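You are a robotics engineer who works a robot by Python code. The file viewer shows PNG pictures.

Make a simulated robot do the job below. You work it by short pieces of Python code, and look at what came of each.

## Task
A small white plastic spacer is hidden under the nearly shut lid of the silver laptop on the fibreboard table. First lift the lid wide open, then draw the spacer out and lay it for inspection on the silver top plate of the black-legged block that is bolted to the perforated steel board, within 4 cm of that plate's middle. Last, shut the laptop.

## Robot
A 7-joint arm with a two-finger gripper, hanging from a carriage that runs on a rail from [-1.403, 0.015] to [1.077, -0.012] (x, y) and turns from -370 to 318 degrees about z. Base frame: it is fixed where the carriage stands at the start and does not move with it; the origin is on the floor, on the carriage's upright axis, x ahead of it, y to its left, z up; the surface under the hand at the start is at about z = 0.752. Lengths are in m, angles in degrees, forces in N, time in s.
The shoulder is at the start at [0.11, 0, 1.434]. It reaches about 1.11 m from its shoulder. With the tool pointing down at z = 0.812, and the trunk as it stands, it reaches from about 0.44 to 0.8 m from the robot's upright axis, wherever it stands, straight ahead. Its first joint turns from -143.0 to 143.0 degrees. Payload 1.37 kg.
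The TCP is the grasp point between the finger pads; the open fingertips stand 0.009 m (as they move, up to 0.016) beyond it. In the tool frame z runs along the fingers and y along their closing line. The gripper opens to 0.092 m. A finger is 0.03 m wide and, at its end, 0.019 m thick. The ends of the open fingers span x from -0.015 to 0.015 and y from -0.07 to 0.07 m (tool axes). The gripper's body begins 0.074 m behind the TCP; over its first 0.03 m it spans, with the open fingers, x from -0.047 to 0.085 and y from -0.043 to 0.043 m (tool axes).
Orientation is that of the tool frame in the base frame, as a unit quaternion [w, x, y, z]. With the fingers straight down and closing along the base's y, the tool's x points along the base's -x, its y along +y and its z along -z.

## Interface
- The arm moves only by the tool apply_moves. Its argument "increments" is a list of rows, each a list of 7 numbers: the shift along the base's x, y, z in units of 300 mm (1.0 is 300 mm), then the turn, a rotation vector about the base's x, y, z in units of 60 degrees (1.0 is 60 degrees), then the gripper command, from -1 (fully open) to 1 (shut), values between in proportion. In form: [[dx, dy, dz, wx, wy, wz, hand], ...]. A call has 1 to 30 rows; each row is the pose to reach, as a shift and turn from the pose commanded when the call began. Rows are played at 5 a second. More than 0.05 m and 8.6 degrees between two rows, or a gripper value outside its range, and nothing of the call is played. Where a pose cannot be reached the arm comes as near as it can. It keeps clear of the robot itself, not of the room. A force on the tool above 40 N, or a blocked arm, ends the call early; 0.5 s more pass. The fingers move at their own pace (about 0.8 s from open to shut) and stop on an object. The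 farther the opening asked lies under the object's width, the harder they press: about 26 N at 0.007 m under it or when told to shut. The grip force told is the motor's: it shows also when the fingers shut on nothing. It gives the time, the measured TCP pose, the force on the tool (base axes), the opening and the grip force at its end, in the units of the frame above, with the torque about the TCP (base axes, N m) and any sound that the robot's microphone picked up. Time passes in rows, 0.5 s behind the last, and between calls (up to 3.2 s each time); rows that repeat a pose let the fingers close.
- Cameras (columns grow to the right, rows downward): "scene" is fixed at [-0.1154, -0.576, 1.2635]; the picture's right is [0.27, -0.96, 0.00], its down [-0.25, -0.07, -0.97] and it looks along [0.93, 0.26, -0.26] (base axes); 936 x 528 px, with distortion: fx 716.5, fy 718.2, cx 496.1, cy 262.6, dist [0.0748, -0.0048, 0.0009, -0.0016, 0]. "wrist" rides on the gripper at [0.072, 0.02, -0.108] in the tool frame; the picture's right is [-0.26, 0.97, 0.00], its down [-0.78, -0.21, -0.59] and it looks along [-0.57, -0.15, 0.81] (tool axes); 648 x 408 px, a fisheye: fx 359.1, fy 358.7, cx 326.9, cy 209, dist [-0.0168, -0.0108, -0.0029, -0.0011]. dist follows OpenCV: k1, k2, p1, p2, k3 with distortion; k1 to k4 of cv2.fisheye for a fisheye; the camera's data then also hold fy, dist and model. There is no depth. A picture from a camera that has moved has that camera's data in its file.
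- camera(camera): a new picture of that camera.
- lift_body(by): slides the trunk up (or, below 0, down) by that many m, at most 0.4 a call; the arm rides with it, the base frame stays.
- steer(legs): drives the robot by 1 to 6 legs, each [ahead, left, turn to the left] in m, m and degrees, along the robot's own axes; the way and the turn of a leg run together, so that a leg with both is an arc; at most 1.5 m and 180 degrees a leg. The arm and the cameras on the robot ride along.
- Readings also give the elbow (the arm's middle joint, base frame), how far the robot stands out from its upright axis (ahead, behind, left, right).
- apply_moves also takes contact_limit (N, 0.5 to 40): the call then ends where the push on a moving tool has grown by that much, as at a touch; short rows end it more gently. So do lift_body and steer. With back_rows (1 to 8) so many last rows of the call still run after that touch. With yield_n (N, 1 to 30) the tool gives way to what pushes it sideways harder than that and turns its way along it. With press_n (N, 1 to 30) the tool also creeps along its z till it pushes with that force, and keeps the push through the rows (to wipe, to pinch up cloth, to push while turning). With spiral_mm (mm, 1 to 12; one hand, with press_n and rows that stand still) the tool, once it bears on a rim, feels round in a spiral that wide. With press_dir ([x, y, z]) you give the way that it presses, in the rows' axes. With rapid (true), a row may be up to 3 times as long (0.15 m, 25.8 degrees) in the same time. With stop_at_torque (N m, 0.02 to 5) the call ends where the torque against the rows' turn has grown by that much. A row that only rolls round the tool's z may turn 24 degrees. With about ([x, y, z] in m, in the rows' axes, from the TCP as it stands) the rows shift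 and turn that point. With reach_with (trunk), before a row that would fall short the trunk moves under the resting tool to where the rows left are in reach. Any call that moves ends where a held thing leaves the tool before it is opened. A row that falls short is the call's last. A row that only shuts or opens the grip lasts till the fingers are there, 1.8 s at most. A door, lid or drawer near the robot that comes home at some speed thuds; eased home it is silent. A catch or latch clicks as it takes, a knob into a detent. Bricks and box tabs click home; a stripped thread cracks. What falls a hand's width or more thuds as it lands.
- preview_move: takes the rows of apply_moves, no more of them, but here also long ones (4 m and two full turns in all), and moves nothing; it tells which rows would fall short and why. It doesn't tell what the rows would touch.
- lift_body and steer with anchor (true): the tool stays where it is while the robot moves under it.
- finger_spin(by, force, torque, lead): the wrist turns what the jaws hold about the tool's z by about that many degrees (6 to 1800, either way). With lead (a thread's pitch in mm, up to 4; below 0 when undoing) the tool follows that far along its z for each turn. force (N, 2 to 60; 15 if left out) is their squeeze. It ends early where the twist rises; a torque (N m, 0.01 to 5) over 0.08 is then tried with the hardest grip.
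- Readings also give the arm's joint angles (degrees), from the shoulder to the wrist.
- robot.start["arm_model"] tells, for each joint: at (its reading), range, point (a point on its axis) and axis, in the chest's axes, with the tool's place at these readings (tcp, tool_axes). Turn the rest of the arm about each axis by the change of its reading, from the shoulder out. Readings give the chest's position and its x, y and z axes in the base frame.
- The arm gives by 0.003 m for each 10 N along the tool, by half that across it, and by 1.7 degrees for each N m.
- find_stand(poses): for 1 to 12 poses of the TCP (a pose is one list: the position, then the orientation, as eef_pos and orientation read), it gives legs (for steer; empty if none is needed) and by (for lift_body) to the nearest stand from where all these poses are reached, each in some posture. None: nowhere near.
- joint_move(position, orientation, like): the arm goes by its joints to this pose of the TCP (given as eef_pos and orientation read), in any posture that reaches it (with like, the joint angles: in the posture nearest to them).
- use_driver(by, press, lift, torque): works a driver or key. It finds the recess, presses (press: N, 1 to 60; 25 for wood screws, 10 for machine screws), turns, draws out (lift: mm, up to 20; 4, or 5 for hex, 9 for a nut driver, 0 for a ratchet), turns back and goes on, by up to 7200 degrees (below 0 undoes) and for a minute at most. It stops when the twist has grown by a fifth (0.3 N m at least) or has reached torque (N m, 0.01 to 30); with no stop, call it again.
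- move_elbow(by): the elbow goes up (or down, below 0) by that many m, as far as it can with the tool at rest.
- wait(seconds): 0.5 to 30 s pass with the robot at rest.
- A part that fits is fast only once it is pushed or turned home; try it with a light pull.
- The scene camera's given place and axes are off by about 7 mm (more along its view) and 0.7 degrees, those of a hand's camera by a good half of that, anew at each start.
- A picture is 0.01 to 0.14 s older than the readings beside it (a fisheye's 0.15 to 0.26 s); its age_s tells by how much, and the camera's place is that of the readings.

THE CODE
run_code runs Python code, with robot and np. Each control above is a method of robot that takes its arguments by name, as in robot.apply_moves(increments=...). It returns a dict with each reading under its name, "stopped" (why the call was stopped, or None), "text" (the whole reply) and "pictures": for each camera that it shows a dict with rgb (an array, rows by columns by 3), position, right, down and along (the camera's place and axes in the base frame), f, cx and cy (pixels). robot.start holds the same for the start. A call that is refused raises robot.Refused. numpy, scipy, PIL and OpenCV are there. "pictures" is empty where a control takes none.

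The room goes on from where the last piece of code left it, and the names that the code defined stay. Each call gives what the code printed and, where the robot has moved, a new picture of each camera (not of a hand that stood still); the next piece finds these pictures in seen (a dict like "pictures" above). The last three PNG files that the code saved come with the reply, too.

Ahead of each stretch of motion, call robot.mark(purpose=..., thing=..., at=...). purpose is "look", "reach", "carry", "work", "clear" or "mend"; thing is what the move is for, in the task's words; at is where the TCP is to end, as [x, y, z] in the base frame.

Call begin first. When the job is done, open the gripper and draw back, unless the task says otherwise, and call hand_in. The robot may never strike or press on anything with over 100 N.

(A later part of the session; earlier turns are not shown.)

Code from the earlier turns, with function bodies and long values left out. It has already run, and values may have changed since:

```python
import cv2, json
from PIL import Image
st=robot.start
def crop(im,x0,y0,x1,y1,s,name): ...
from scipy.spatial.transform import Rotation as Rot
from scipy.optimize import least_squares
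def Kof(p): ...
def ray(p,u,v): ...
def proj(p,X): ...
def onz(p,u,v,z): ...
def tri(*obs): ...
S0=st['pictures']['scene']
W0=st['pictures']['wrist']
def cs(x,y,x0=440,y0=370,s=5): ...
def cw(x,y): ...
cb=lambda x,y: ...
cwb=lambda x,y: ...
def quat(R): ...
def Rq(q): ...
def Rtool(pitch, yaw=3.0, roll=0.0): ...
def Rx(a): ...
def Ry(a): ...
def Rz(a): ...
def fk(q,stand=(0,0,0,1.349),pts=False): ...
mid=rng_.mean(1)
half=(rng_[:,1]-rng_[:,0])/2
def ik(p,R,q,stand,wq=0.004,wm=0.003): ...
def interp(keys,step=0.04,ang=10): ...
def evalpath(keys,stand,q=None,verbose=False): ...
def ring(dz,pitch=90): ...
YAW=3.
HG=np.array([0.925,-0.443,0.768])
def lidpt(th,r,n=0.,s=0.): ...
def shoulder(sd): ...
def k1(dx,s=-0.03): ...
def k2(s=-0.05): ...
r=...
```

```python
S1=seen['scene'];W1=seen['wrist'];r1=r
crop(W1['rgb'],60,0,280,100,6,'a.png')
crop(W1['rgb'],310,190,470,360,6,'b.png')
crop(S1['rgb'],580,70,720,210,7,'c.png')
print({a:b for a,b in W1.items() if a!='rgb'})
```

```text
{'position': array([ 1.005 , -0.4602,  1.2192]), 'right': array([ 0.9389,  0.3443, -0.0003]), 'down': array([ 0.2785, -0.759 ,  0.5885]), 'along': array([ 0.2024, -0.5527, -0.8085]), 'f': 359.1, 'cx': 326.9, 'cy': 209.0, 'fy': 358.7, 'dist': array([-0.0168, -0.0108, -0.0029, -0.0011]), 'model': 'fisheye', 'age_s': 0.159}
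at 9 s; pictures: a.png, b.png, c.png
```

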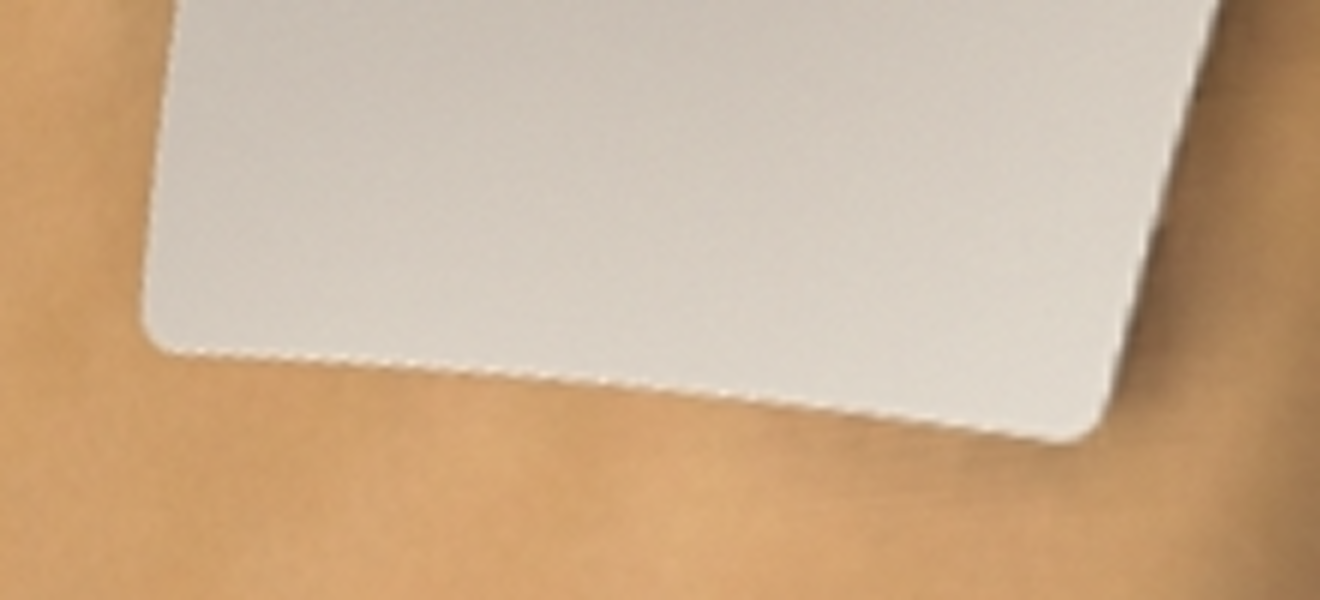

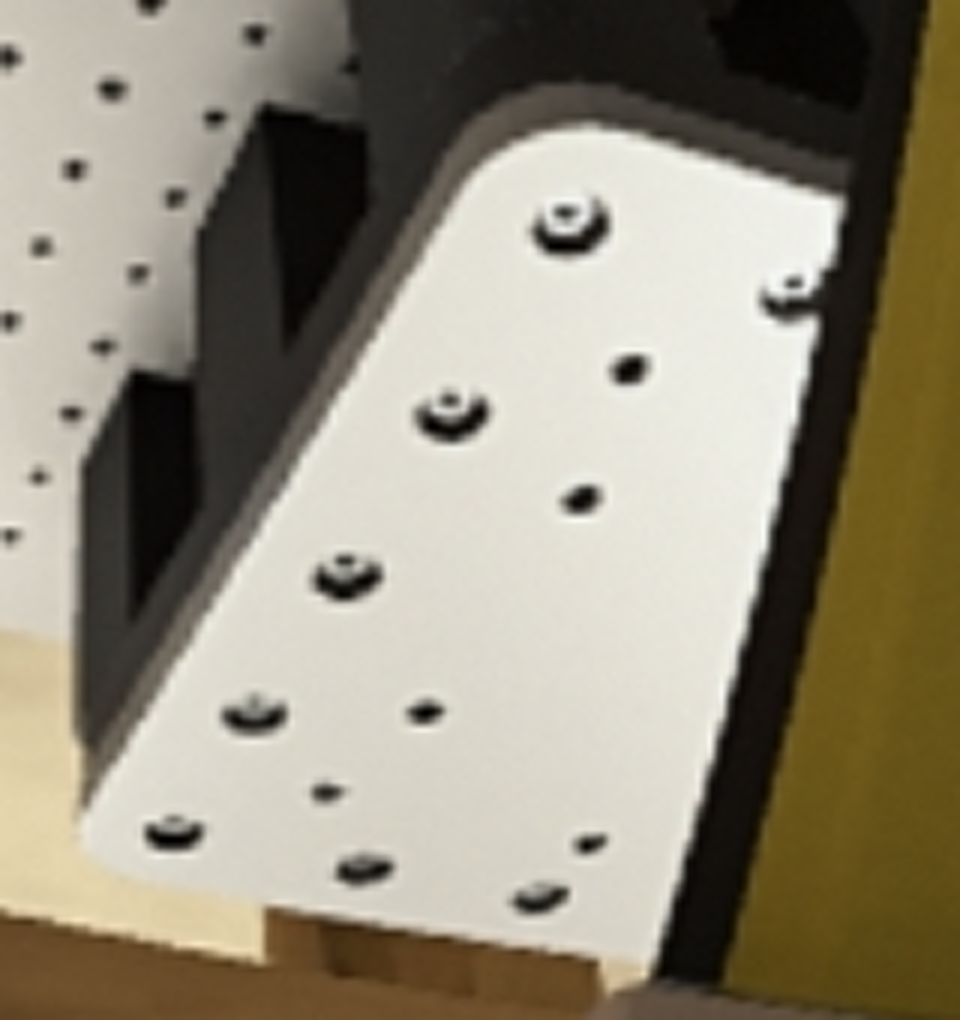

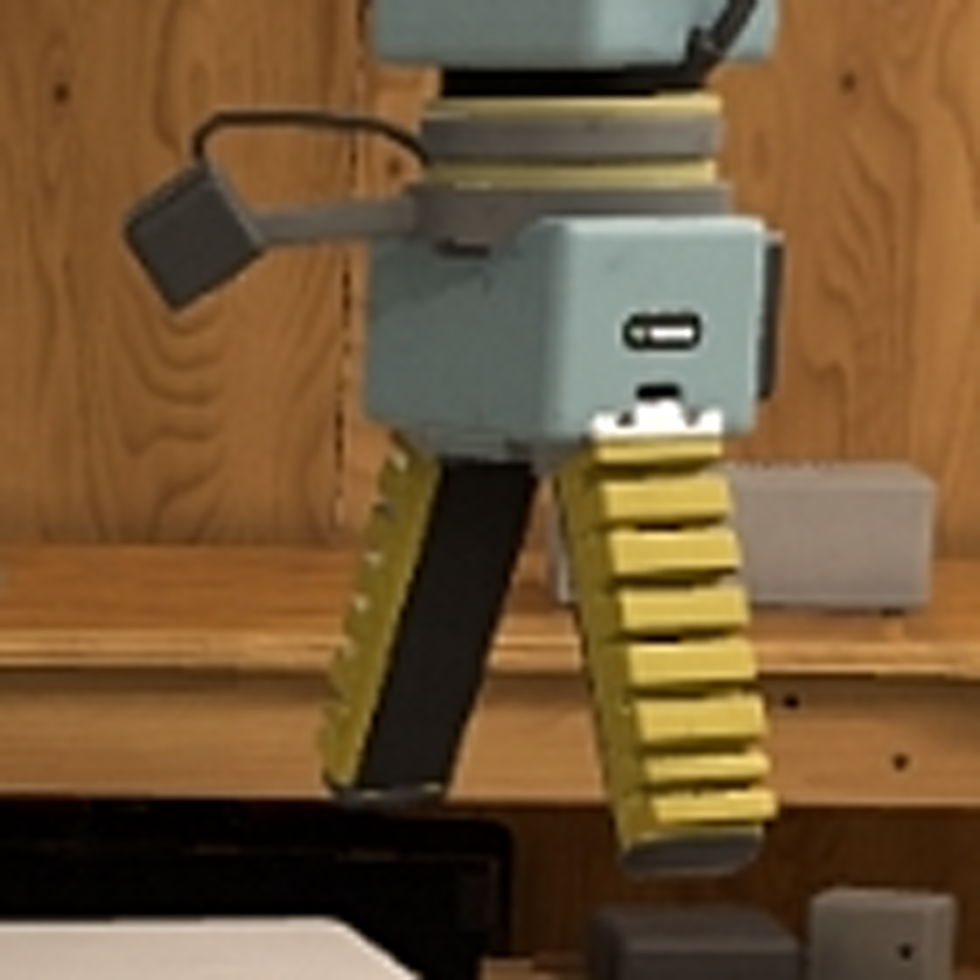

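```python
c1=lambda x,y: cs(x,y,60,0,6); c1b=lambda x,y: cs(x,y,310,190,6); c1s=lambda x,y: cs(x,y,580,70,7); c0g=lambda x,y: cs(x,y,0,0,4)
def adj(p,d):
    A=np.stack([p['right'],p['down'],p['along']],1); B=A@Rot.from_rotvec(d[3:6]).as_matrix()
    q=dict(p); q['position']=p['position']+A@d[:3]; q['right'],q['down'],q['along']=B.T; return q
obs={
 'bFL':[(S0,cs(103,462)),(W0,cw(238,120))],
 'bFR':[(S0,cs(1288,610))],
 'tFL':[(S0,cs(103,503))],'tFR':[(S0,cs(1285,652))],
 'lFL':[(S0,cs(103,230)),(W0,cw(120,253))],
 'lBL':[(S0,cs(280,116)),(W0,cw(580,714))],
 'lBR':[(S0,cs(1258,208)),(W0,cw(155,887)),(W1,c1(1096,448))],
 'lFR':[(S0,cs(1303,350)),(W1,c1(138,350))],
 'h00':[(S0,cb(268,288)),(W0,cwb(265,445)),(W1,c1b(571,223))],
 'h01':[(S0,cb(442,298)),(W0,cwb(213,440)),(W1,c1b(452,411))],
 'h02':[(S0,cb(621,309)),(W0,cwb(170,435)),(W1,c1b(347,575))],
 'h03':[(S0,cb(804,320)),(W0,cwb(130,430)),(W1,c1b(254,713))],
 'h04':[(S0,cb(992,331)),(W0,cwb(93,424)),(W1,c1b(174,831))],
 'h14':[(S0,cb(958,288)),(W1,c1b(364,867))],
 'h24':[(S0,cb(926,247)),(W1,c1b(540,896))],
 'h40':[(S0,cb(240,143)),(W0,cwb(545,683))],
 'h44':[(S0,cb(868,175)),(W0,cwb(340,640))],
 'brd':[(S0,(356,341)),(W0,(243,236))],
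 'k1':[(S0,(281,472)),(W0,(72,5))],'k2':[(S0,(411,493)),(W0,(9,57))],
}
# features riding on the tool, seen by the scene camera (tool-frame prior, sigma)
tobs={'led':([0,-0.043,-0.092],[0.001,0.001,0.02],[(S0,st,c0g(663,470)),(S1,r1,c1s(662,330))]),
      'tipR':([0,-0.056,0.007],[0.001,0.003,0.002],[(S0,st,c0g(750,778)),(S1,r1,c1s(692,858))]),
      'tipL':([0,0.056,0.007],[0.001,0.003,0.002],[(S0,st,c0g(455,768)),(S1,r1,c1s(385,797))])}
lap=['bFL','bFR','tFL','tFR','lFL','lBL','lBR','lFR','bBL','bBR']
def lappts(m,th=None):
    hx,hy,hz,yaw,W,D,th0,zt=m; R=Rz(yaw); o=np.array([hx,hy,hz]); th=th0 if th is None else th
    def lp(r,n,s): return o+R@[-r*np.cos(th)+n*np.sin(th),s,r*np.sin(th)+n*np.cos(th)]
    return {'bFL':o+R@[-D,W/2,0],'bFR':o+R@[-D,-W/2,0],'bBL':o+R@[0,W/2,0],'bBR':o+R@[0,-W/2,0],'tFL':o+R@[-D,W/2,zt-hz],'tFR':o+R@[-D,-W/2,zt-hz],
            'lFL':lp(D,.005,W/2),'lFR':lp(D,.005,-W/2),'lBL':lp(0,.005,W/2),'lBR':lp(0,.005,-W/2)}
def BA():
    names=list(obs); tn=list(tobs)
    m0=np.array([0.925,-0.443,0.765,0.05,0.30,0.213,0.28,0.753]); lp0=lappts(m0)
    X0=[lp0[n] if n in lap else tri(*[(p,*uv) for p,uv in obs[n]])[0] for n in names]
    x0=np.r_[np.zeros(12),m0,np.ravel(X0),np.ravel([tobs[n][0] for n in tn])]
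    def f(x,show=False):
        res=[x[:3]/[.005,.005,.01],x[3:6]/0.012,x[6:9]/[.003,.003,.005],x[9:12]/0.007,[(x[19]-0.753)/0.003]]
        lp=lappts(x[12:20])
        for i,n in enumerate(names):
            X=x[20+3*i:23+3*i]; e=[]
            for p,uv in obs[n]:
                e.append(proj(adj(p,x[6:12] if p['model']=='fisheye' else x[:6]),X)[0]-uv)
            res.append(np.ravel(e)/0.6)
            if n in lap: res.append((X-lp[n])/0.001)
            if show: print(n,X,np.ravel(e).round(1))
        for i,n in enumerate(tn):
            X=x[20+3*len(names)+3*i:][:3]; res.append((X-tobs[n][0])/tobs[n][1]); e=[]
            for p,rr,uv in tobs[n][2]:
                e.append(proj(adj(p,x[6:12] if p['model']=='fisheye' else x[:6]),np.array(rr['eef_pos'])+Rq(rr['orientation'])@X)[0]-uv)
            res.append(np.ravel(e)/0.8)
            if show: print(n,X,np.ravel(e).round(1))
        return np.concatenate(res)
    s=least_squares(f,x0,loss='soft_l1',f_scale=2,x_scale=0.01); f(s.x,True)
    sd=np.sqrt(np.diag(np.linalg.inv(s.jac.T@s.jac)))
    print('scene',s.x[:6],'wrist',s.x[6:12]);print('laptop',s.x[12:20],sd[12:20])
    return s.x,{n:s.x[20+3*i:23+3*i] for i,n in enumerate(names)}
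xb,PT=BA()
```

```text
bFL [ 0.7143 -0.3046  0.7682] [-0.1  0.2 -0.   0.1]
bFR [ 0.7259 -0.6112  0.7676] [ 0.1 -0.2]
tFL [ 0.7143 -0.3045  0.756 ] [-0.1  0.2]
tFR [ 0.7261 -0.6112  0.7557] [ 0.1 -0. ]
lFL [ 0.7235 -0.3035  0.8319] [ 0.7 -0.5  0.3 -0.6]
lBL [ 0.9301 -0.2961  0.7727] [ 0.1 -0.2  0.3 -0.1]
lBR [ 0.9428 -0.603   0.7729] [-0.2  0.  -0.5 -0.4  0.1  0.1]
lFR [ 0.736  -0.6112  0.8324] [-0.   0.1  0.  -0.1]
h00 [ 1.1609 -0.649   0.9299] [ 0.1  0.1 -0.1  0.4 -0.  -0.1]
h01 [ 1.1608 -0.6962  0.9305] [ 0.   0.   0.3  0.3 -0.2 -0. ]
h02 [ 1.1615 -0.7439  0.9306] [ 0.1 -0.1  0.1  0.1 -0.  -0.1]
h03 [ 1.1618 -0.7912  0.9307] [ 0.  -0.  -0.1 -0.   0.  -0. ]
h04 [ 1.1625 -0.8386  0.9306] [-0.1  0.1 -0.2  0.   0.   0.1]
h14 [ 1.2103 -0.8383  0.9304] [-0.  0. -0.  0.]
h24 [ 1.2577 -0.8377  0.9304] [-0.   0.1 -0.   0.1]
h40 [ 1.3522 -0.6471  0.9297] [ 0.  -0.2  0.1 -0.3]
h44 [ 1.3514 -0.8365  0.9302] [ 0. -0.  0. -0.]
brd [ 1.0112 -0.0103  0.8058] [-0.2  0.2 -0.1  0.2]
k1 [ 0.5896 -0.1146  0.7979] [ 0.2 -0.1  0.1 -0.2]
k2 [ 0.5861 -0.2854  0.7961] [-0.4  0.3 -0.3  0.8]
led [ 0.0002 -0.0429 -0.1021] [-0.1 -0.2  0.3  0.2]
tipR [-0.0006 -0.0624  0.0065] [-0.3 -0.  -0.4  0.1]
tipL [0.0003 0.0591 0.0079] [ 0.4  0.  -0.1 -0.4]
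scene [ 0.002  -0.0002 -0.0037  0.0127  0.0107  0.0051] wrist [ 0.0008 -0.0014  0.0041 -0.0001 -0.0002 -0.0059]
laptop [ 0.9351 -0.4495  0.768   0.0392  0.3072  0.2151  0.2797  0.7557] [0.0026 0.0012 0.002  0.0034 0.0014 0.0015 0.0054 0.002 ]
at 9 s; pictures: none, as the robot has not moved
```

```python
from scipy.spatial.transform import Slerp
from math import comb
cur=r1
def setlap():
    global YAW,HG,DL,TH0
    m=xb[12:20]; YAW=np.degrees(m[3]); HG=m[:3].copy(); DL=m[5]; TH0=np.degrees(m[6])
setlap()
def gcmd(w): return float(np.clip(1-2*w/0.092,-1,1))
def pose(r=None):
    r=cur if r is None else r
    return np.array(r['eef_pos']),Rq(r['orientation'])
cmd=pose()
def rows(path,base=None):
    p0,R0=cmd if base is None else base
    return [[float(v) for v in np.r_[(np.array(p)-p0)/0.3,np.degrees(Rot.from_matrix(R@R0.T).as_rotvec())/60,g]] for p,R,g in path]
def bez(P,t):
    n=len(P)-1; return sum(comb(n,i)*t**i*(1-t)**(n-i)*np.array(p,float) for i,p in enumerate(P))
def sm(t): t=np.clip(t,0,1); return t*t*(3-2*t)
def slerp(R0,R1,t): return Rot.from_rotvec(Rot.from_matrix(R1@R0.T).as_rotvec()*np.clip(t,0,1)).as_matrix()@R0
def steps(path,base=None):
    pp=[cmd if base is None else base]+[(p,R) for p,R,g in path]
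    return round(max(np.linalg.norm(np.array(b[0])-a[0]) for a,b in zip(pp,pp[1:])),4),round(max(np.degrees(Rot.from_matrix(b[1]@a[1].T).magnitude()) for a,b in zip(pp,pp[1:])),1)
def standof(r): return (r['chest position'][0],r['chest position'][1],float(np.degrees(np.arctan2(r['chest axes'][0][1],r['chest axes'][0][0]))),r['chest position'][2])
def sim(path,stand=None,q=None,every=2):
    q=np.array(cur['joint angles'],float) if q is None else q; stand=standof(cur) if stand is None else stand
    for i,(p,R,g) in enumerate(path):
        q,e=ik(np.array(p),R,q,stand)
        if i%every==every-1 or e>0.004: print(i,np.round(p,3),q.round(0),round(e,3))
    return q
def go(path,**kw):
    global cur,cmd
    r=robot.apply_moves(increments=rows(path),**kw); cur=r
    cmd=pose(r) if r['stopped'] else (np.array(path[-1][0]),path[-1][1])
    print(r['text']); print('aim',np.round(path[-1][0],4),'stopped:',r['stopped']); return r
pre=lidpt(TH0,DL+0.045,0.006,-0.01); Rpre=Rtool(22,YAW)
N=18
path=[]
for i in range(1,N+1):
    t=sm(i/N)
    path.append((bez([cmd[0],[0.82,-0.53,1.03],[0.655,-0.48,0.92],pre],t),slerp(cmd[1],Rpre,t),-1+(gcmd(0.024)+1)*sm(i/(N-4))))
print(steps(path)); q=sim(path)
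arc=[(lidpt(th,DL-0.006,0.0025+0.0095*min(1,(th-TH0)/5),-0.01),Rtool(np.interp(th,[16,60,112],[22,58,100]),YAW),gcmd(0.024)) for th in np.linspace(TH0,112,10)]
sim(arc,q=q,every=1)
print(robot.preview_move(increments=rows(path+arc))['text'])
```

```text
(np.float64(0.0448), np.float64(6.2))
1 [ 1.009 -0.528  1.102] [ 20.  27. -23.  -0.  -5. -27.  26.] 0.0
3 [ 0.953 -0.526  1.078] [ 44.  27. -34.  -3.  -3. -23.  27.] 0.0
5 [ 0.879 -0.521  1.043] [ 43.  36. -36. -16.  60. -11. -13.] 0.0
6 [ 0.84  -0.516  1.022] [ 48.  35. -36. -17.  76. -11. -33.] 0.02
7 [ 0.802 -0.51   0.999] [ 56.  33. -36. -17.  81. -11. -45.] 0.034
8 [ 0.768 -0.503  0.976] [ 66.  31. -36. -17.  84. -11. -56.] 0.023
9 [ 0.739 -0.497  0.952] [ 77.  28. -35. -16.  78. -11. -61.] 0.0
11 [ 0.699 -0.484  0.909] [ 89.  21. -27. -14.  49. -13. -57.] 0.0
13 [ 0.684 -0.475  0.875] [ 89.  17. -20. -10.  39. -17. -57.] 0.0
15 [ 0.685 -0.47   0.853] [ 81.  14. -13.  -5.  42. -22. -57.] 0.0
17 [ 0.687 -0.469  0.846] [ 73.  13. -10.  -3.  47. -24. -57.] 0.0
0 [ 0.735 -0.467  0.828] [ 49.  12.  -3.  -1.  64. -24. -56.] 0.0
1 [ 0.754 -0.467  0.873] [ 84.  16. -21. -11.  50. -14. -58.] 0.0
2 [ 0.777 -0.466  0.904] [ 88.  19. -30. -14.  59.  -9. -55.] 0.0
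3 [ 0.805 -0.465  0.931] [ 74.  25. -36. -17. 100.  -8. -68.] 0.007
4 [ 0.837 -0.463  0.953] [ 58.  29. -36. -17.  99.  -7. -50.] 0.054
5 [ 0.873 -0.462  0.968] [ 45.  31. -36. -17.  83.  -6. -19.] 0.044
6 [ 0.911 -0.46   0.976] [ 32.  33. -33. -17.  54.  -6.  18.] 0.0
7 [ 0.95  -0.459  0.977] [ 25.  30. -28. -12.   6. -11.  59.] 0.0
8 [ 0.988 -0.457  0.971] [ 10.  26. -19.  -6.  -9. -19.  65.] 0.0
9 [ 1.025 -0.456  0.957] [-23.  23.  -0.   1.  -6. -26.  58.] 0.061
would fall short: row 7, 8, 9, 10, 11, 12, 13, 22, 23, 24, 25, 26, 28 (row 7: joint 2, 3, 4 at its end (1 is at the shoulder); short by 0.023 m and 3.0 degrees; the last pose is in reach with the trunk moved by -0.1 m; with reach_with the robot looks for a place from which the rows are in reach)
at 9 s; pictures: scene, wrist
```

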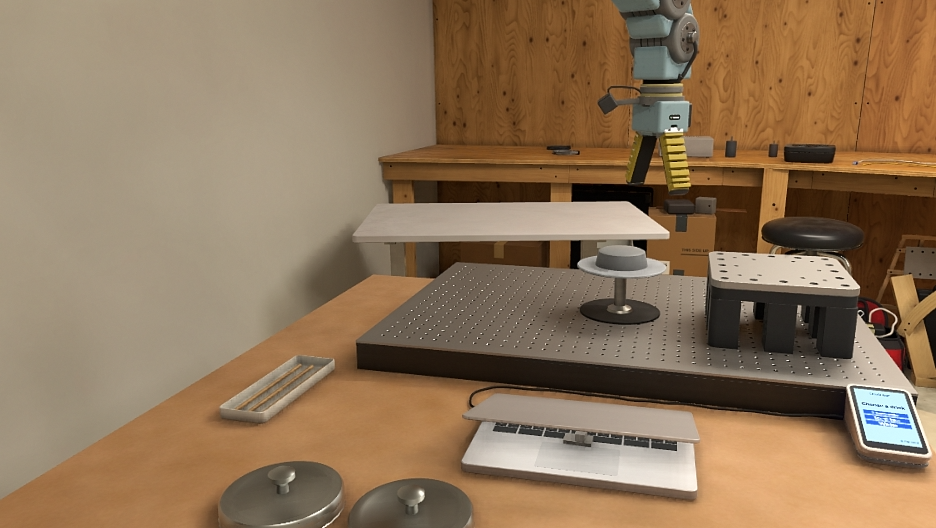

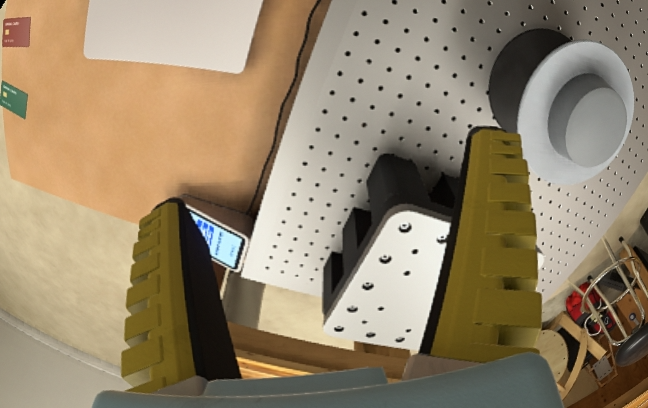

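```python
def RT(pitch,side=0.,roll=0.): return Rtool(pitch,YAW)@Ry(np.radians(side))@Rz(np.radians(roll))   # side>0: fingers point toward +y
def wd(p,R,stand=None):
    return float(np.linalg.norm(np.array(p)-0.213*R[:,2]-shoulder(standof(cur) if stand is None else stand)))
def arcpose(th,s,pit,side,g=0.024):
    return (lidpt(th,DL-0.006,0.0025+(g/2-0.0025)*min(1,(th-TH0)/5),s),RT(np.interp(th,*pit),np.interp(th,*side)),gcmd(g))
for s,pit,side in [(-0.02,([16,60,112],[22,54,92]),([16,60,112],[0,16,-4])),(-0.03,([16,60,112],[22,50,88]),([16,60,112],[4,12,0])),(-0.03,([16,60,112],[22,48,80]),([16,60,112],[8,8,8]))]:
    arc=[arcpose(th,s,pit,side) for th in np.linspace(TH0,112,10)]
    print([round(wd(p,R),3) for p,R,g in arc]); sim(arc,q=q,every=1)
```

```text
[0.783, 0.733, 0.702, 0.684, 0.681, 0.672, 0.675, 0.694, 0.726, 0.768]
0 [ 0.736 -0.477  0.828] [ 34.  12.   2.  -0.  77. -25. -56.] 0.007
1 [ 0.755 -0.477  0.873] [ 22.   5.   6.  12.  74. -27. -19.] 0.0
2 [ 0.777 -0.476  0.904] [ 14.   5.   9.  16.  71. -27.  -1.] 0.0
3 [ 0.805 -0.475  0.931] [  5.   5.  12.  18.  69. -29.  13.] 0.0
4 [ 0.837 -0.473  0.953] [ -5.   7.  15.  17.  67. -30.  24.] 0.0
5 [ 0.873 -0.472  0.968] [-14.   7.  17.  18.  63. -30.  36.] 0.0
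6 [ 0.911 -0.47   0.976] [-24.   8.  19.  18.  55. -30.  46.] 0.0
7 [ 0.95  -0.469  0.977] [-33.  11.  19.  16.  44. -31.  51.] 0.0
8 [ 0.989 -0.467  0.971] [-41.  14.  17.  12.  29. -30.  51.] 0.0
9 [ 1.025 -0.466  0.957] [-33.  21.   7.   4.   2. -25.  53.] 0.0
[0.796, 0.746, 0.712, 0.689, 0.679, 0.671, 0.676, 0.696, 0.729, 0.771]
0 [ 0.736 -0.487  0.828] [ 34.  12.   2.  -0.  73. -26. -53.] 0.044
1 [ 0.755 -0.487  0.873] [ 24.   7.   5.  10.  73. -28. -23.] 0.0
2 [ 0.777 -0.486  0.904] [ 16.   6.   8.  15.  71. -28.  -5.] 0.0
3 [ 0.805 -0.485  0.931] [  7.   5.  11.  17.  69. -28.  10.] 0.0
4 [ 0.838 -0.483  0.953] [ -1.   6.  13.  18.  67. -29.  21.] 0.0
5 [ 0.874 -0.482  0.968] [-10.   7.  16.  19.  62. -29.  34.] 0.0
6 [ 0.912 -0.48   0.976] [-20.   8.  17.  18.  55. -29.  43.] 0.0
7 [ 0.951 -0.479  0.977] [-29.  11.  18.  16.  46. -30.  48.] 0.0
8 [ 0.989 -0.477  0.971] [-36.  14.  16.  12.  32. -29.  47.] 0.0
9 [ 1.026 -0.476  0.957] [-28.  21.   6.   3.   7. -25.  49.] 0.0
[0.804, 0.752, 0.714, 0.686, 0.67, 0.667, 0.676, 0.698, 0.73, 0.771]
0 [ 0.736 -0.487  0.828] [ 33.  13.   2.  -0.  70. -27. -51.] 0.069
1 [ 0.755 -0.487  0.873] [ 25.   8.   5.   9.  71. -28. -25.] 0.0
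2 [ 0.777 -0.486  0.904] [ 17.   6.   7.  15.  71. -28.  -7.] 0.0
3 [ 0.805 -0.485  0.931] [  9.   5.  10.  18.  69. -28.   9.] 0.0
4 [ 0.838 -0.483  0.953] [  1.   5.  12.  19.  66. -27.  22.] 0.0
5 [ 0.874 -0.482  0.968] [ -8.   6.  15.  19.  62. -28.  33.] 0.0
6 [ 0.912 -0.48   0.976] [-17.   8.  16.  18.  57. -29.  40.] 0.0
7 [ 0.951 -0.479  0.977] [-25.  10.  17.  16.  50. -29.  43.] 0.0
8 [ 0.989 -0.477  0.971] [-31.  14.  15.  11.  40. -29.  42.] 0.0
9 [ 1.026 -0.476  0.957] [-23.  21.   6.   3.  19. -25.  40.] 0.0
at 9 s; pictures: none, as the robot has not moved
```

```python
def approach(pre,Rpre,c1_,c2_,N=18,g=0.024,rot=1.0):
    out=[]
    for i in range(1,N+1):
        t=sm(i/N)
        out.append((bez([cmd[0],c1_,c2_,pre],t),slerp(cmd[1],Rpre,1-(1-t)**rot),-1+(gcmd(g)+1)*sm(i/(N-4))))
    return out
for p0_ in (26,32):
  for sd in (0,14):
    pre=lidpt(TH0,DL+0.04,0.008,-0.02); Rpre=RT(p0_)
    arc=[arcpose(th,-0.02,([16,60,112],[p0_,54,92]),([16,60,112],[0,sd,-3 if sd else 0])) for th in np.linspace(TH0,112,11)]
    for c1_,c2_,rot in [([0.90,-0.58,1.02],[0.68,-0.53,0.91],1.0),([0.90,-0.56,1.0],[0.68,-0.50,0.90],1.6)]:
        path=approach(pre,Rpre,c1_,c2_,rot=rot)
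        print(p0_,sd,rot,steps(path),[round(wd(p,R),2) for p,R,g in path+arc])
        pv=robot.preview_move(increments=rows(path+arc)); print('   ',pv['text'][:200])
print(pv.keys())
```

```text
26 0 1.0 (np.float64(0.0437), np.float64(5.9)) [0.74, 0.73, 0.72, 0.71, 0.7, 0.69, 0.68, 0.67, 0.67, 0.68, 0.69, 0.7, 0.71, 0.73, 0.74, 0.75, 0.75, 0.76, 0.77, 0.72, 0.69, 0.66, 0.64, 0.64, 0.64, 0.66, 0.69, 0.73, 0.78]
    would fall short: row 23, 24, 25, 26 (row 23: joint 3, 4 at its end (1 is at the shoulder); short by 0.009 m and 2.0 degrees; the last pose is in reach with the trunk moved by -0.05 m; with reach_with
26 0 1.6 (np.float64(0.0441), np.float64(7.1)) [0.74, 0.73, 0.72, 0.7, 0.69, 0.68, 0.67, 0.67, 0.67, 0.68, 0.7, 0.71, 0.72, 0.74, 0.75, 0.75, 0.75, 0.76, 0.77, 0.72, 0.69, 0.66, 0.64, 0.64, 0.64, 0.66, 0.69, 0.73, 0.78]
    every row is in reach
26 14 1.0 (np.float64(0.0437), np.float64(5.9)) [0.74, 0.73, 0.72, 0.71, 0.7, 0.69, 0.68, 0.67, 0.67, 0.68, 0.69, 0.7, 0.71, 0.73, 0.74, 0.75, 0.75, 0.76, 0.77, 0.73, 0.7, 0.68, 0.67, 0.67, 0.67, 0.68, 0.7, 0.73, 0.77]
    every row is in reach
26 14 1.6 (np.float64(0.0441), np.float64(7.1)) [0.74, 0.73, 0.72, 0.7, 0.69, 0.68, 0.67, 0.67, 0.67, 0.68, 0.7, 0.71, 0.72, 0.74, 0.75, 0.75, 0.75, 0.76, 0.77, 0.73, 0.7, 0.68, 0.67, 0.67, 0.67, 0.68, 0.7, 0.73, 0.77]
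    every row is in reach
32 0 1.0 (np.float64(0.0437), np.float64(5.5)) [0.74, 0.73, 0.72, 0.71, 0.7, 0.69, 0.68, 0.67, 0.67, 0.67, 0.68, 0.69, 0.7, 0.71, 0.72, 0.73, 0.74, 0.74, 0.76, 0.71, 0.68, 0.66, 0.64, 0.64, 0.64, 0.66, 0.69, 0.73, 0.78]
    would fall short: row 29 (row 29: the arm can't take that pose from this posture; short by 0.003 m and 1.0 degrees; the last pose is in reach with the trunk moved by -0.05 m; with reach_with the robot
32 0 1.6 (np.float64(0.0441), np.float64(6.6)) [0.74, 0.73, 0.72, 0.71, 0.69, 0.68, 0.67, 0.67, 0.67, 0.68, 0.69, 0.7, 0.71, 0.72, 0.73, 0.73, 0.74, 0.74, 0.76, 0.71, 0.68, 0.66, 0.64, 0.64, 0.64, 0.66, 0.69, 0.73, 0.78]
    would fall short: row 29 (row 29: the arm can't take that pose from this posture; short by 0.003 m and 1.0 degrees; the last pose is in reach with the trunk moved by -0.05 m; with reach_with the robot
32 14 1.0 (np.float64(0.0437), np.float64(5.5)) [0.74, 0.73, 0.72, 0.71, 0.7, 0.69, 0.68, 0.67, 0.67, 0.67, 0.68, 0.69, 0.7, 0.71, 0.72, 0.73, 0.74, 0.74, 0.76, 0.72, 0.69, 0.68, 0.67, 0.67, 0.67, 0.68, 0.7, 0.73, 0.77]
    every row is in reach
32 14 1.6 (np.float64(0.0441), np.float64(6.6)) [0.74, 0.73, 0.72, 0.71, 0.69, 0.68, 0.67, 0.67, 0.67, 0.68, 0.69, 0.7, 0.71, 0.72, 0.73, 0.73, 0.74, 0.74, 0.76, 0.72, 0.69, 0.68, 0.67, 0.67, 0.67, 0.68, 0.7, 0.73, 0.77]
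    every row is in reach
dict_keys(['stopped', 'text', 'every row is in reach', 'pictures'])
at 9 s; pictures: scene, wrist
```

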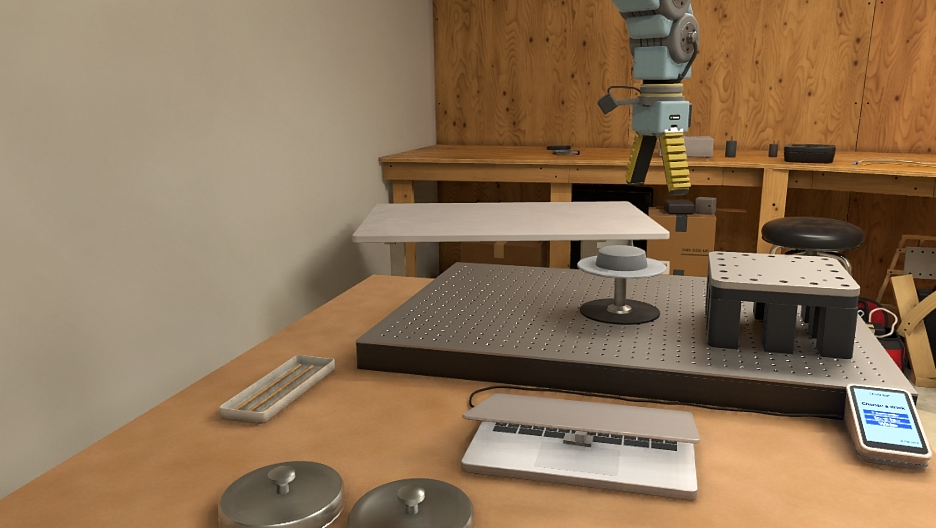

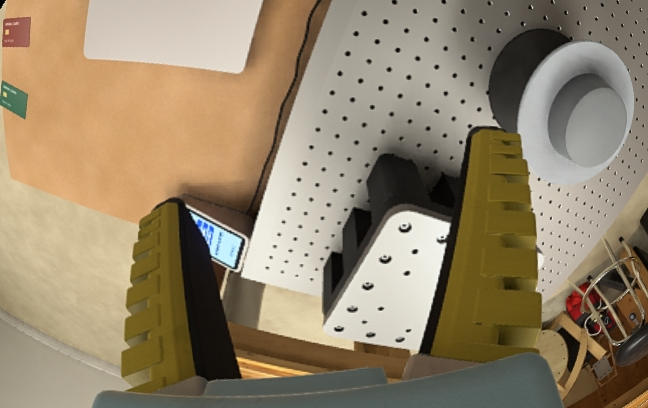

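```python
def fingerpts(w):
    P=[]
    for sy in (-1,1):
        for t in np.linspace(0,1,12):
            z=0.016-0.09*t; yi=w/2*(1-t)+0.021*t
            for yy in (yi,yi+0.011,yi+0.022):
                for x in (-0.015,0.015): P.append([x,sy*yy,z])
    return np.array(P)
def lidclear(p,R,g,th):
    X=(np.array(p)+fingerpts((1-g)*0.046)@R.T-HG)@Rz(np.radians(YAW)); t=np.radians(th)
    r_=-X[:,0]*np.cos(t)+X[:,2]*np.sin(t); n_=X[:,0]*np.sin(t)+X[:,2]*np.cos(t)
    d=np.stack([np.abs(r_-DL/2)-DL/2,np.abs(n_-0.0025)-0.0025,np.abs(X[:,1])-0.1535],1)
    return round(float((np.linalg.norm(np.maximum(d,0),axis=1)+np.minimum(d.max(1),0)).min()),3)
pre=lidpt(TH0,DL+0.042,0.008,-0.015); Rpre=RT(30)
path=approach(pre,Rpre,[0.90,-0.56,1.0],[0.665,-0.50,0.905],rot=1.6)
arc=[arcpose(th,-0.015,([16,60,112],[30,56,90]),([16,60,112],[0,0,0])) for th in np.linspace(TH0,112,11)]
cl=[lidclear(*x,TH0) for x in path]; print(steps(path),cl)
pv=robot.preview_move(increments=rows(path+arc)); print(pv['text'])
if 'every row' in pv['text'] and min(cl)>0.018:
    robot.mark(purpose="reach",thing="lid of the silver laptop",at=pre.tolist())
    go(path)
```

```text
(np.float64(0.0449), np.float64(6.7)) [0.311, 0.298, 0.278, 0.252, 0.222, 0.19, 0.157, 0.125, 0.094, 0.066, 0.045, 0.037, 0.037, 0.036, 0.035, 0.031, 0.027, 0.026]
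every row is in reach
time_s: 13.3
eef_pos: [0.6905, -0.475, 0.8482]
orientation: [0.347, 0.599, 0.625, 0.362]
wrist_force: [0.2, 0.3, 0.3]
ft_torque: [-0.02, 0.01, 0.01]
grip_width: 0.0244
gripper_force: 3.3
joint angles: [89.9, 13.5, -18.1, -6.3, 31.8, -18.6, -50.4]
elbow: [0.3996, -0.3803, 1.1629]
joints allow a turn about the tool's z of: [250.0, -130.0]
trunk travel left (down, up): [-0.501, 0.08]
robot x, y, heading: [0.4305, -0.0039, -54.5]
stands out: [0.562, 0.14, 0.1, 0.317]
chest position: [0.429, -0.0046, 1.585]
chest axes: [[0.5788, -0.8154, 0.0], [0.8154, 0.5788, 0.0], [0.0, 0.0, 1.0]]
aim [ 0.6909 -0.474   0.8466] stopped: None
at 13 s; pictures: scene, wrist
```

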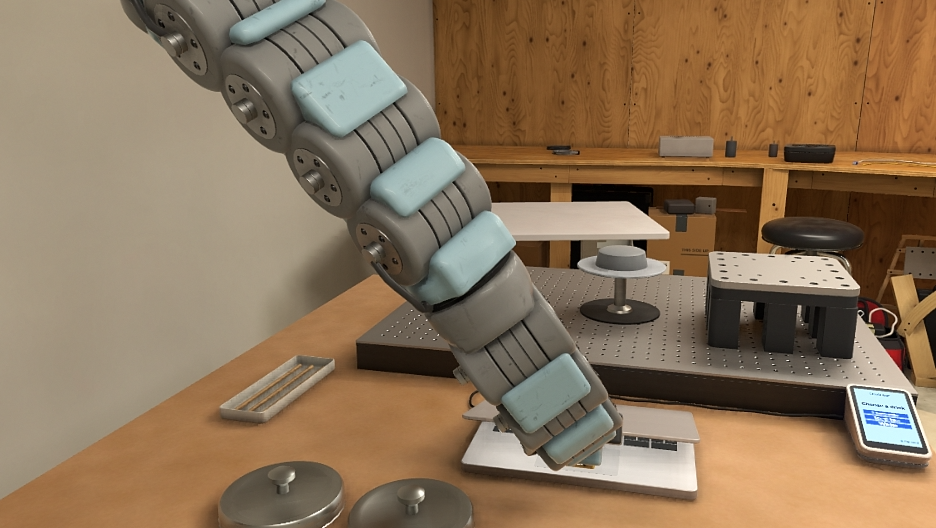

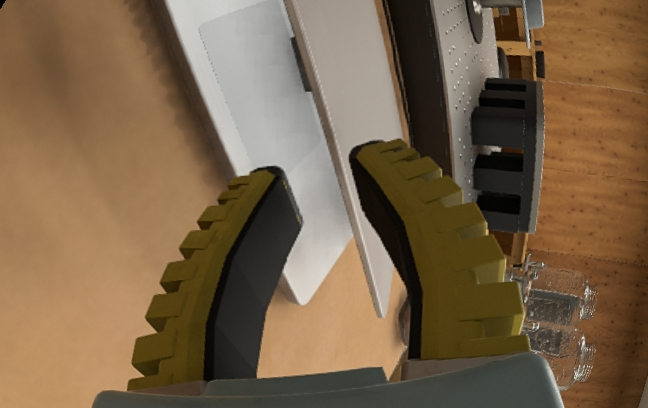

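```python
S2=seen['scene'];W2=seen['wrist'];r2=cur
def A(p): return adj(p,xb[6:12] if p['model']=='fisheye' else xb[:6])
def overlay(p,segs,box,s,name,pts=()):
    x0,y0,x1,y1=box
    c=cv2.resize(p['rgb'][y0:y1,x0:x1],None,fx=s,fy=s,interpolation=cv2.INTER_CUBIC).copy(); q=A(p)
    for a,b,col in segs:
        uv=(proj(q,np.linspace(a,b,40))-[x0,y0]+.5)*s-.5
        for u in uv:
            if np.all(np.abs(u)<5000): cv2.circle(c,(int(round(u[0])),int(round(u[1]))),1,col,-1)
    for X in pts:
        u=(proj(q,X)[0]-[x0,y0]+.5)*s-.5; cv2.drawMarker(c,(int(u[0]),int(u[1])),(0,255,255),cv2.MARKER_CROSS,12,1)
    Image.fromarray(c).save(name)
def lapsegs(th=None):
    l=lappts(xb[12:20],None if th is None else np.radians(th))
    return [(l[a],l[b],(255,0,0)) for a,b in [('lFL','lFR'),('lFR','lBR'),('lBR','lBL'),('lBL','lFL')]]+[(l[a],l[b],(0,200,0)) for a,b in [('bFL','bFR'),('bFR','bBR'),('bBR','bBL'),('bBL','bFL'),('tFL','tFR')]]
p_,R_=pose()
overlay(W2,lapsegs(),(120,0,560,400),3,'a.png',[p_]+[p_+R_@[x,y,0.015] for x in(-.015,.015) for y in (-.0122,.0122)])
```

```text
at 13 s; pictures: a.png
```

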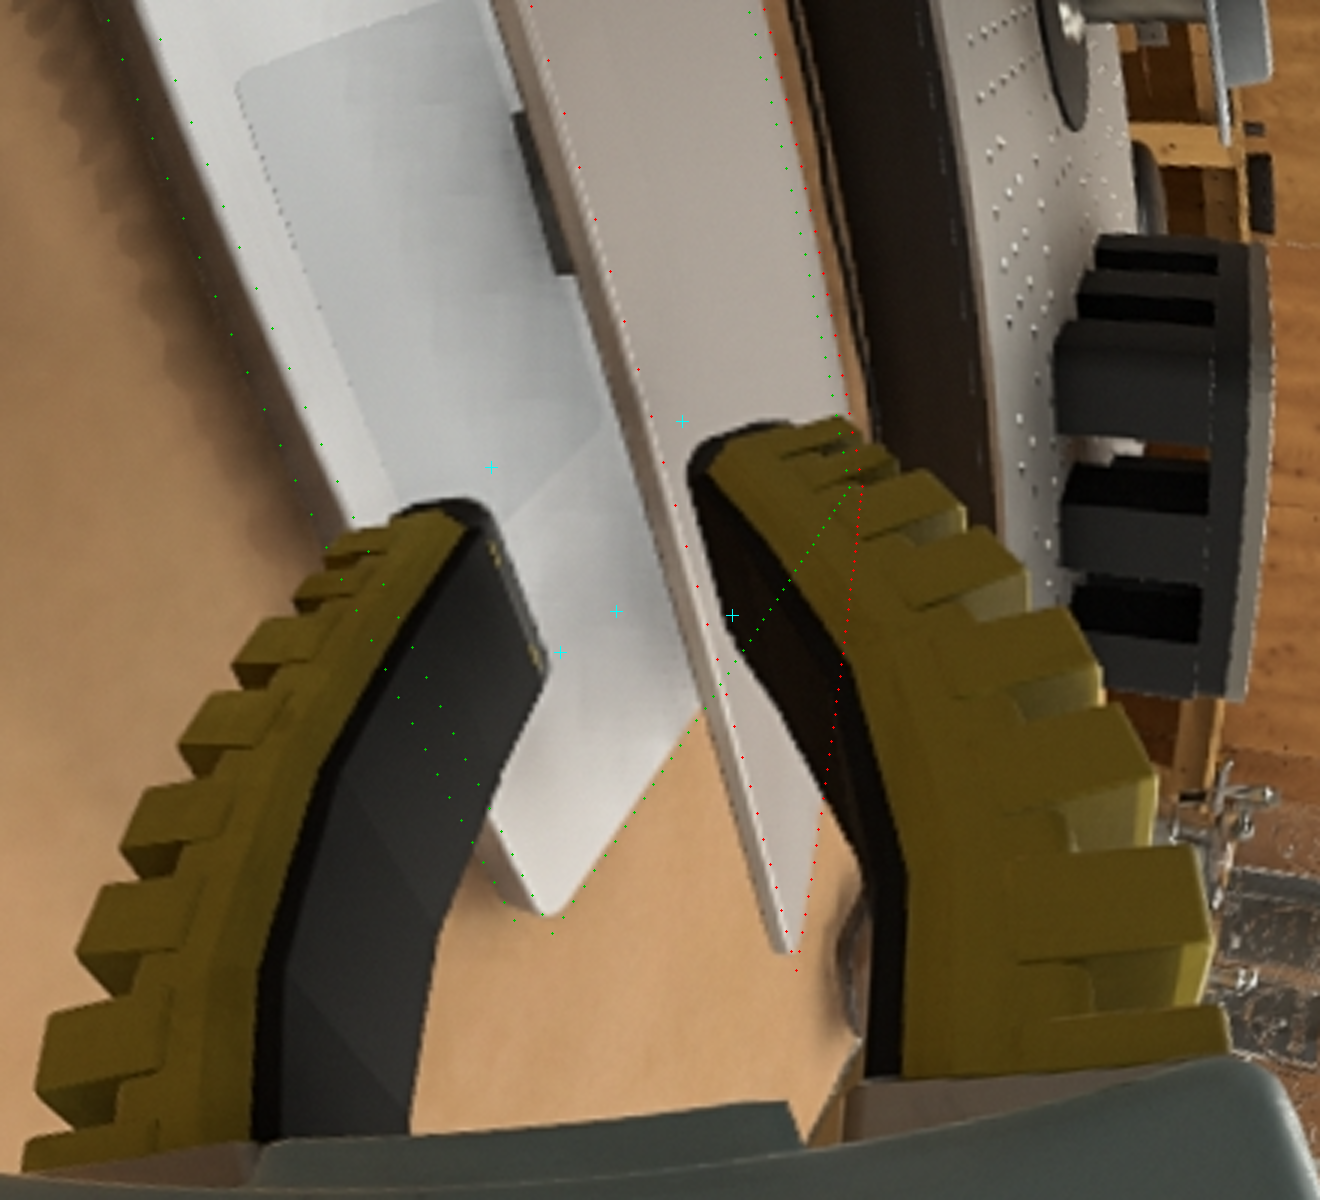

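```python
c2=lambda x,y: cs(x,y,120,0,3)
lobs=[(W2,None,'lFL','lFR',[c2(525,5),c2(580,180),c2(640,385),c2(738,740)]),(W2,None,'bFL','bFR',[c2(137,10),c2(250,285),c2(350,520),c2(497,830)]),
      (W2,None,'bFR','bBR',[c2(570,900),c2(695,712)]),(W2,None,'lBL','lBR',[c2(765,10),c2(848,400)]),(W2,None,'lFR','lBR',[c2(803,930),c2(820,810)])]
def BA():
    names=list(obs); tn=list(tobs)
    m0=np.array([0.935,-0.449,0.768,0.04,0.307,0.215,0.28,0.753]); lp0=lappts(m0)
    X0=[lp0[n] if n in lap else tri(*[(p,*uv) for p,uv in obs[n]])[0] for n in names]
    x0=np.r_[np.zeros(12),m0,np.ravel(X0),np.ravel([tobs[n][0] for n in tn])]
    def f(x,show=False):
        res=[x[:3]/[.005,.005,.01],x[3:6]/0.012,x[6:9]/[.003,.003,.005],x[9:12]/0.007,[(x[19]-0.753)/0.003]]
        lp=lappts(x[12:20]); a=lambda p: adj(p,x[6:12] if p['model']=='fisheye' else x[:6])
        for i,n in enumerate(names):
            X=x[20+3*i:23+3*i]; e=[proj(a(p),X)[0]-uv for p,uv in obs[n]]
            res.append(np.ravel(e)/0.6)
            if n in lap: res.append((X-lp[n])/0.001)
            if show: print(n,X,np.ravel(e).round(1))
        for i,n in enumerate(tn):
            X=x[20+3*len(names)+3*i:][:3]; res.append((X-tobs[n][0])/tobs[n][1])
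            e=[proj(a(p),np.array(rr['eef_pos'])+Rq(rr['orientation'])@X)[0]-uv for p,rr,uv in tobs[n][2]]
            res.append(np.ravel(e)/0.8)
            if show: print(n,X,np.ravel(e).round(1))
        for p,th,n0,n1,uvs in lobs:
            e=[]; q=a(p)
            for uv in uvs:
                o,d=ray(q,*uv); nn=np.cross(d,lp[n1]-lp[n0]); e.append((lp[n0]-o)@nn/np.linalg.norm(nn))
            res.append(np.array(e)/0.0012)
            if show: print(n0,n1,(np.array(e)*1000).round(1))
        return np.concatenate(res)
    s=least_squares(f,x0,loss='soft_l1',f_scale=2,x_scale=0.01); f(s.x,True)
    sd=np.sqrt(np.diag(np.linalg.inv(s.jac.T@s.jac)))
    print('scene',s.x[:6],'wrist',s.x[6:12]);print('laptop',s.x[12:20],sd[12:20])
    return s.x,{n:s.x[20+3*i:23+3*i] for i,n in enumerate(names)}
xb,PT=BA(); setlap()
G=gcmd(0.024); SS=-0.015
def ap(th): return (lidpt(th,DL-0.005,0.0025+0.0095*min(1,(th-TH0)/3),SS),RT(np.interp(th,[16,30,60,112],[30,35,58,92])),G)
ins=ap(TH0)[0]
path=[(cmd[0]+(ins-cmd[0])*t,slerp(cmd[1],RT(30),t),G) for t in (0.15,0.45,0.75,0.94)]+[ap(th) for th in TH0+np.array([0.3,1.5,3,5.5,8.5,12,15.5,19,22,24])]
print(steps(path)); pv=robot.preview_move(increments=rows(path+[ap(t) for t in np.linspace(46,112,12)])); print(pv['text'])
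if 'every row' in pv['text']:
    robot.mark(purpose="work",thing="lid of the silver laptop",at=path[-1][0].tolist())
    go(path)
```

```text
bFL [ 0.7145 -0.3045  0.7678] [-0.1  0.2 -0.1  0. ]
bFR [ 0.7263 -0.6113  0.7672] [ 0.1 -0.1]
tFL [ 0.7144 -0.3045  0.7559] [-0.1  0.2]
tFR [ 0.7265 -0.6113  0.7555] [ 0.1 -0. ]
lFL [ 0.7238 -0.3034  0.8317] [ 0.6 -0.6  0.2 -0.6]
lBL [ 0.9307 -0.296   0.7723] [ 0.1 -0.2  0.4 -0.1]
lBR [ 0.9435 -0.6032  0.7725] [-0.2  0.  -0.4 -0.3  0.2 -0. ]
lFR [ 0.7365 -0.6114  0.8322] [ 0.   0.  -0.1 -0.2]
h00 [ 1.1613 -0.6491  0.9298] [ 0.1  0.1 -0.1  0.4 -0.  -0.1]
h01 [ 1.1611 -0.6963  0.9303] [ 0.  -0.   0.3  0.3 -0.2 -0. ]
h02 [ 1.1618 -0.744   0.9304] [ 0.1 -0.1  0.1  0.1 -0.1 -0.1]
h03 [ 1.1621 -0.7913  0.9304] [ 0.  -0.  -0.1 -0.   0.  -0. ]
h04 [ 1.1628 -0.8386  0.9304] [-0.1  0.1 -0.1 -0.   0.   0.1]
h14 [ 1.2105 -0.8383  0.9302] [-0.   0.  -0.   0.1]
h24 [ 1.2578 -0.8377  0.9302] [-0.1  0.1 -0.   0.1]
h40 [ 1.3524 -0.6471  0.9295] [ 0.  -0.2  0.1 -0.3]
h44 [ 1.3515 -0.8365  0.9301] [ 0. -0.  0. -0.]
brd [ 1.0116 -0.0101  0.8055] [-0.2  0.2 -0.1  0.2]
k1 [ 0.5902 -0.1143  0.7975] [ 0.2 -0.1  0.1 -0.2]
k2 [ 0.5865 -0.2853  0.7957] [-0.4  0.3 -0.3  0.8]
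led [ 0.0002 -0.0429 -0.102 ] [-0.1 -0.2  0.3  0.2]
tipR [-0.0006 -0.0624  0.0066] [-0.2 -0.  -0.5  0.1]
tipL [0.0003 0.0592 0.008 ] [ 0.5  0.  -0.1 -0.4]
lFL lFR [-0.3 -0.   0.1  0.3]
bFL bFR [-1.1  0.1 -0.   0. ]
bFR bBR [0.1 0.9]
lBL lBR [0.5 0.6]
lFR lBR [-0.4  0. ]
scene [ 0.0022 -0.0004 -0.0038  0.0124  0.0106  0.005 ] wrist [ 0.0017 -0.0012  0.005   0.     -0.0013 -0.0059]
laptop [ 0.9358 -0.4493  0.7675  0.04    0.3073  0.2157  0.2809  0.7555] [0.0014 0.0011 0.001  0.0033 0.0012 0.0012 0.0031 0.0015]
(np.float64(0.0143), np.float64(2.7))
every row is in reach
time_s: 16.6
eef_pos: [0.7817, -0.4721, 0.9128]
orientation: [0.278, 0.634, 0.661, 0.29]
wrist_force: [-2.8, -2.3, -1.1]
ft_torque: [-0.02, 0.04, 0.01]
grip_width: 0.0247
gripper_force: 4.3
joint angles: [93.4, 18.4, -33.6, -13.6, 41.2, -8.0, -36.6]
elbow: [0.4728, -0.4201, 1.2663]
joints allow a turn about the tool's z of: [240.0, -170.0]
trunk travel left (down, up): [-0.501, 0.08]
robot x, y, heading: [0.4304, -0.0039, -54.5]
stands out: [0.614, 0.14, 0.1, 0.289]
chest position: [0.4286, -0.0047, 1.585]
chest axes: [[0.5787, -0.8155, -0.0002], [0.8155, 0.5787, -0.0004], [0.0004, 0.0001, 1.0]]
aim [ 0.7831 -0.4704  0.9124] stopped: None
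at 17 s; pictures: scene, wrist
```

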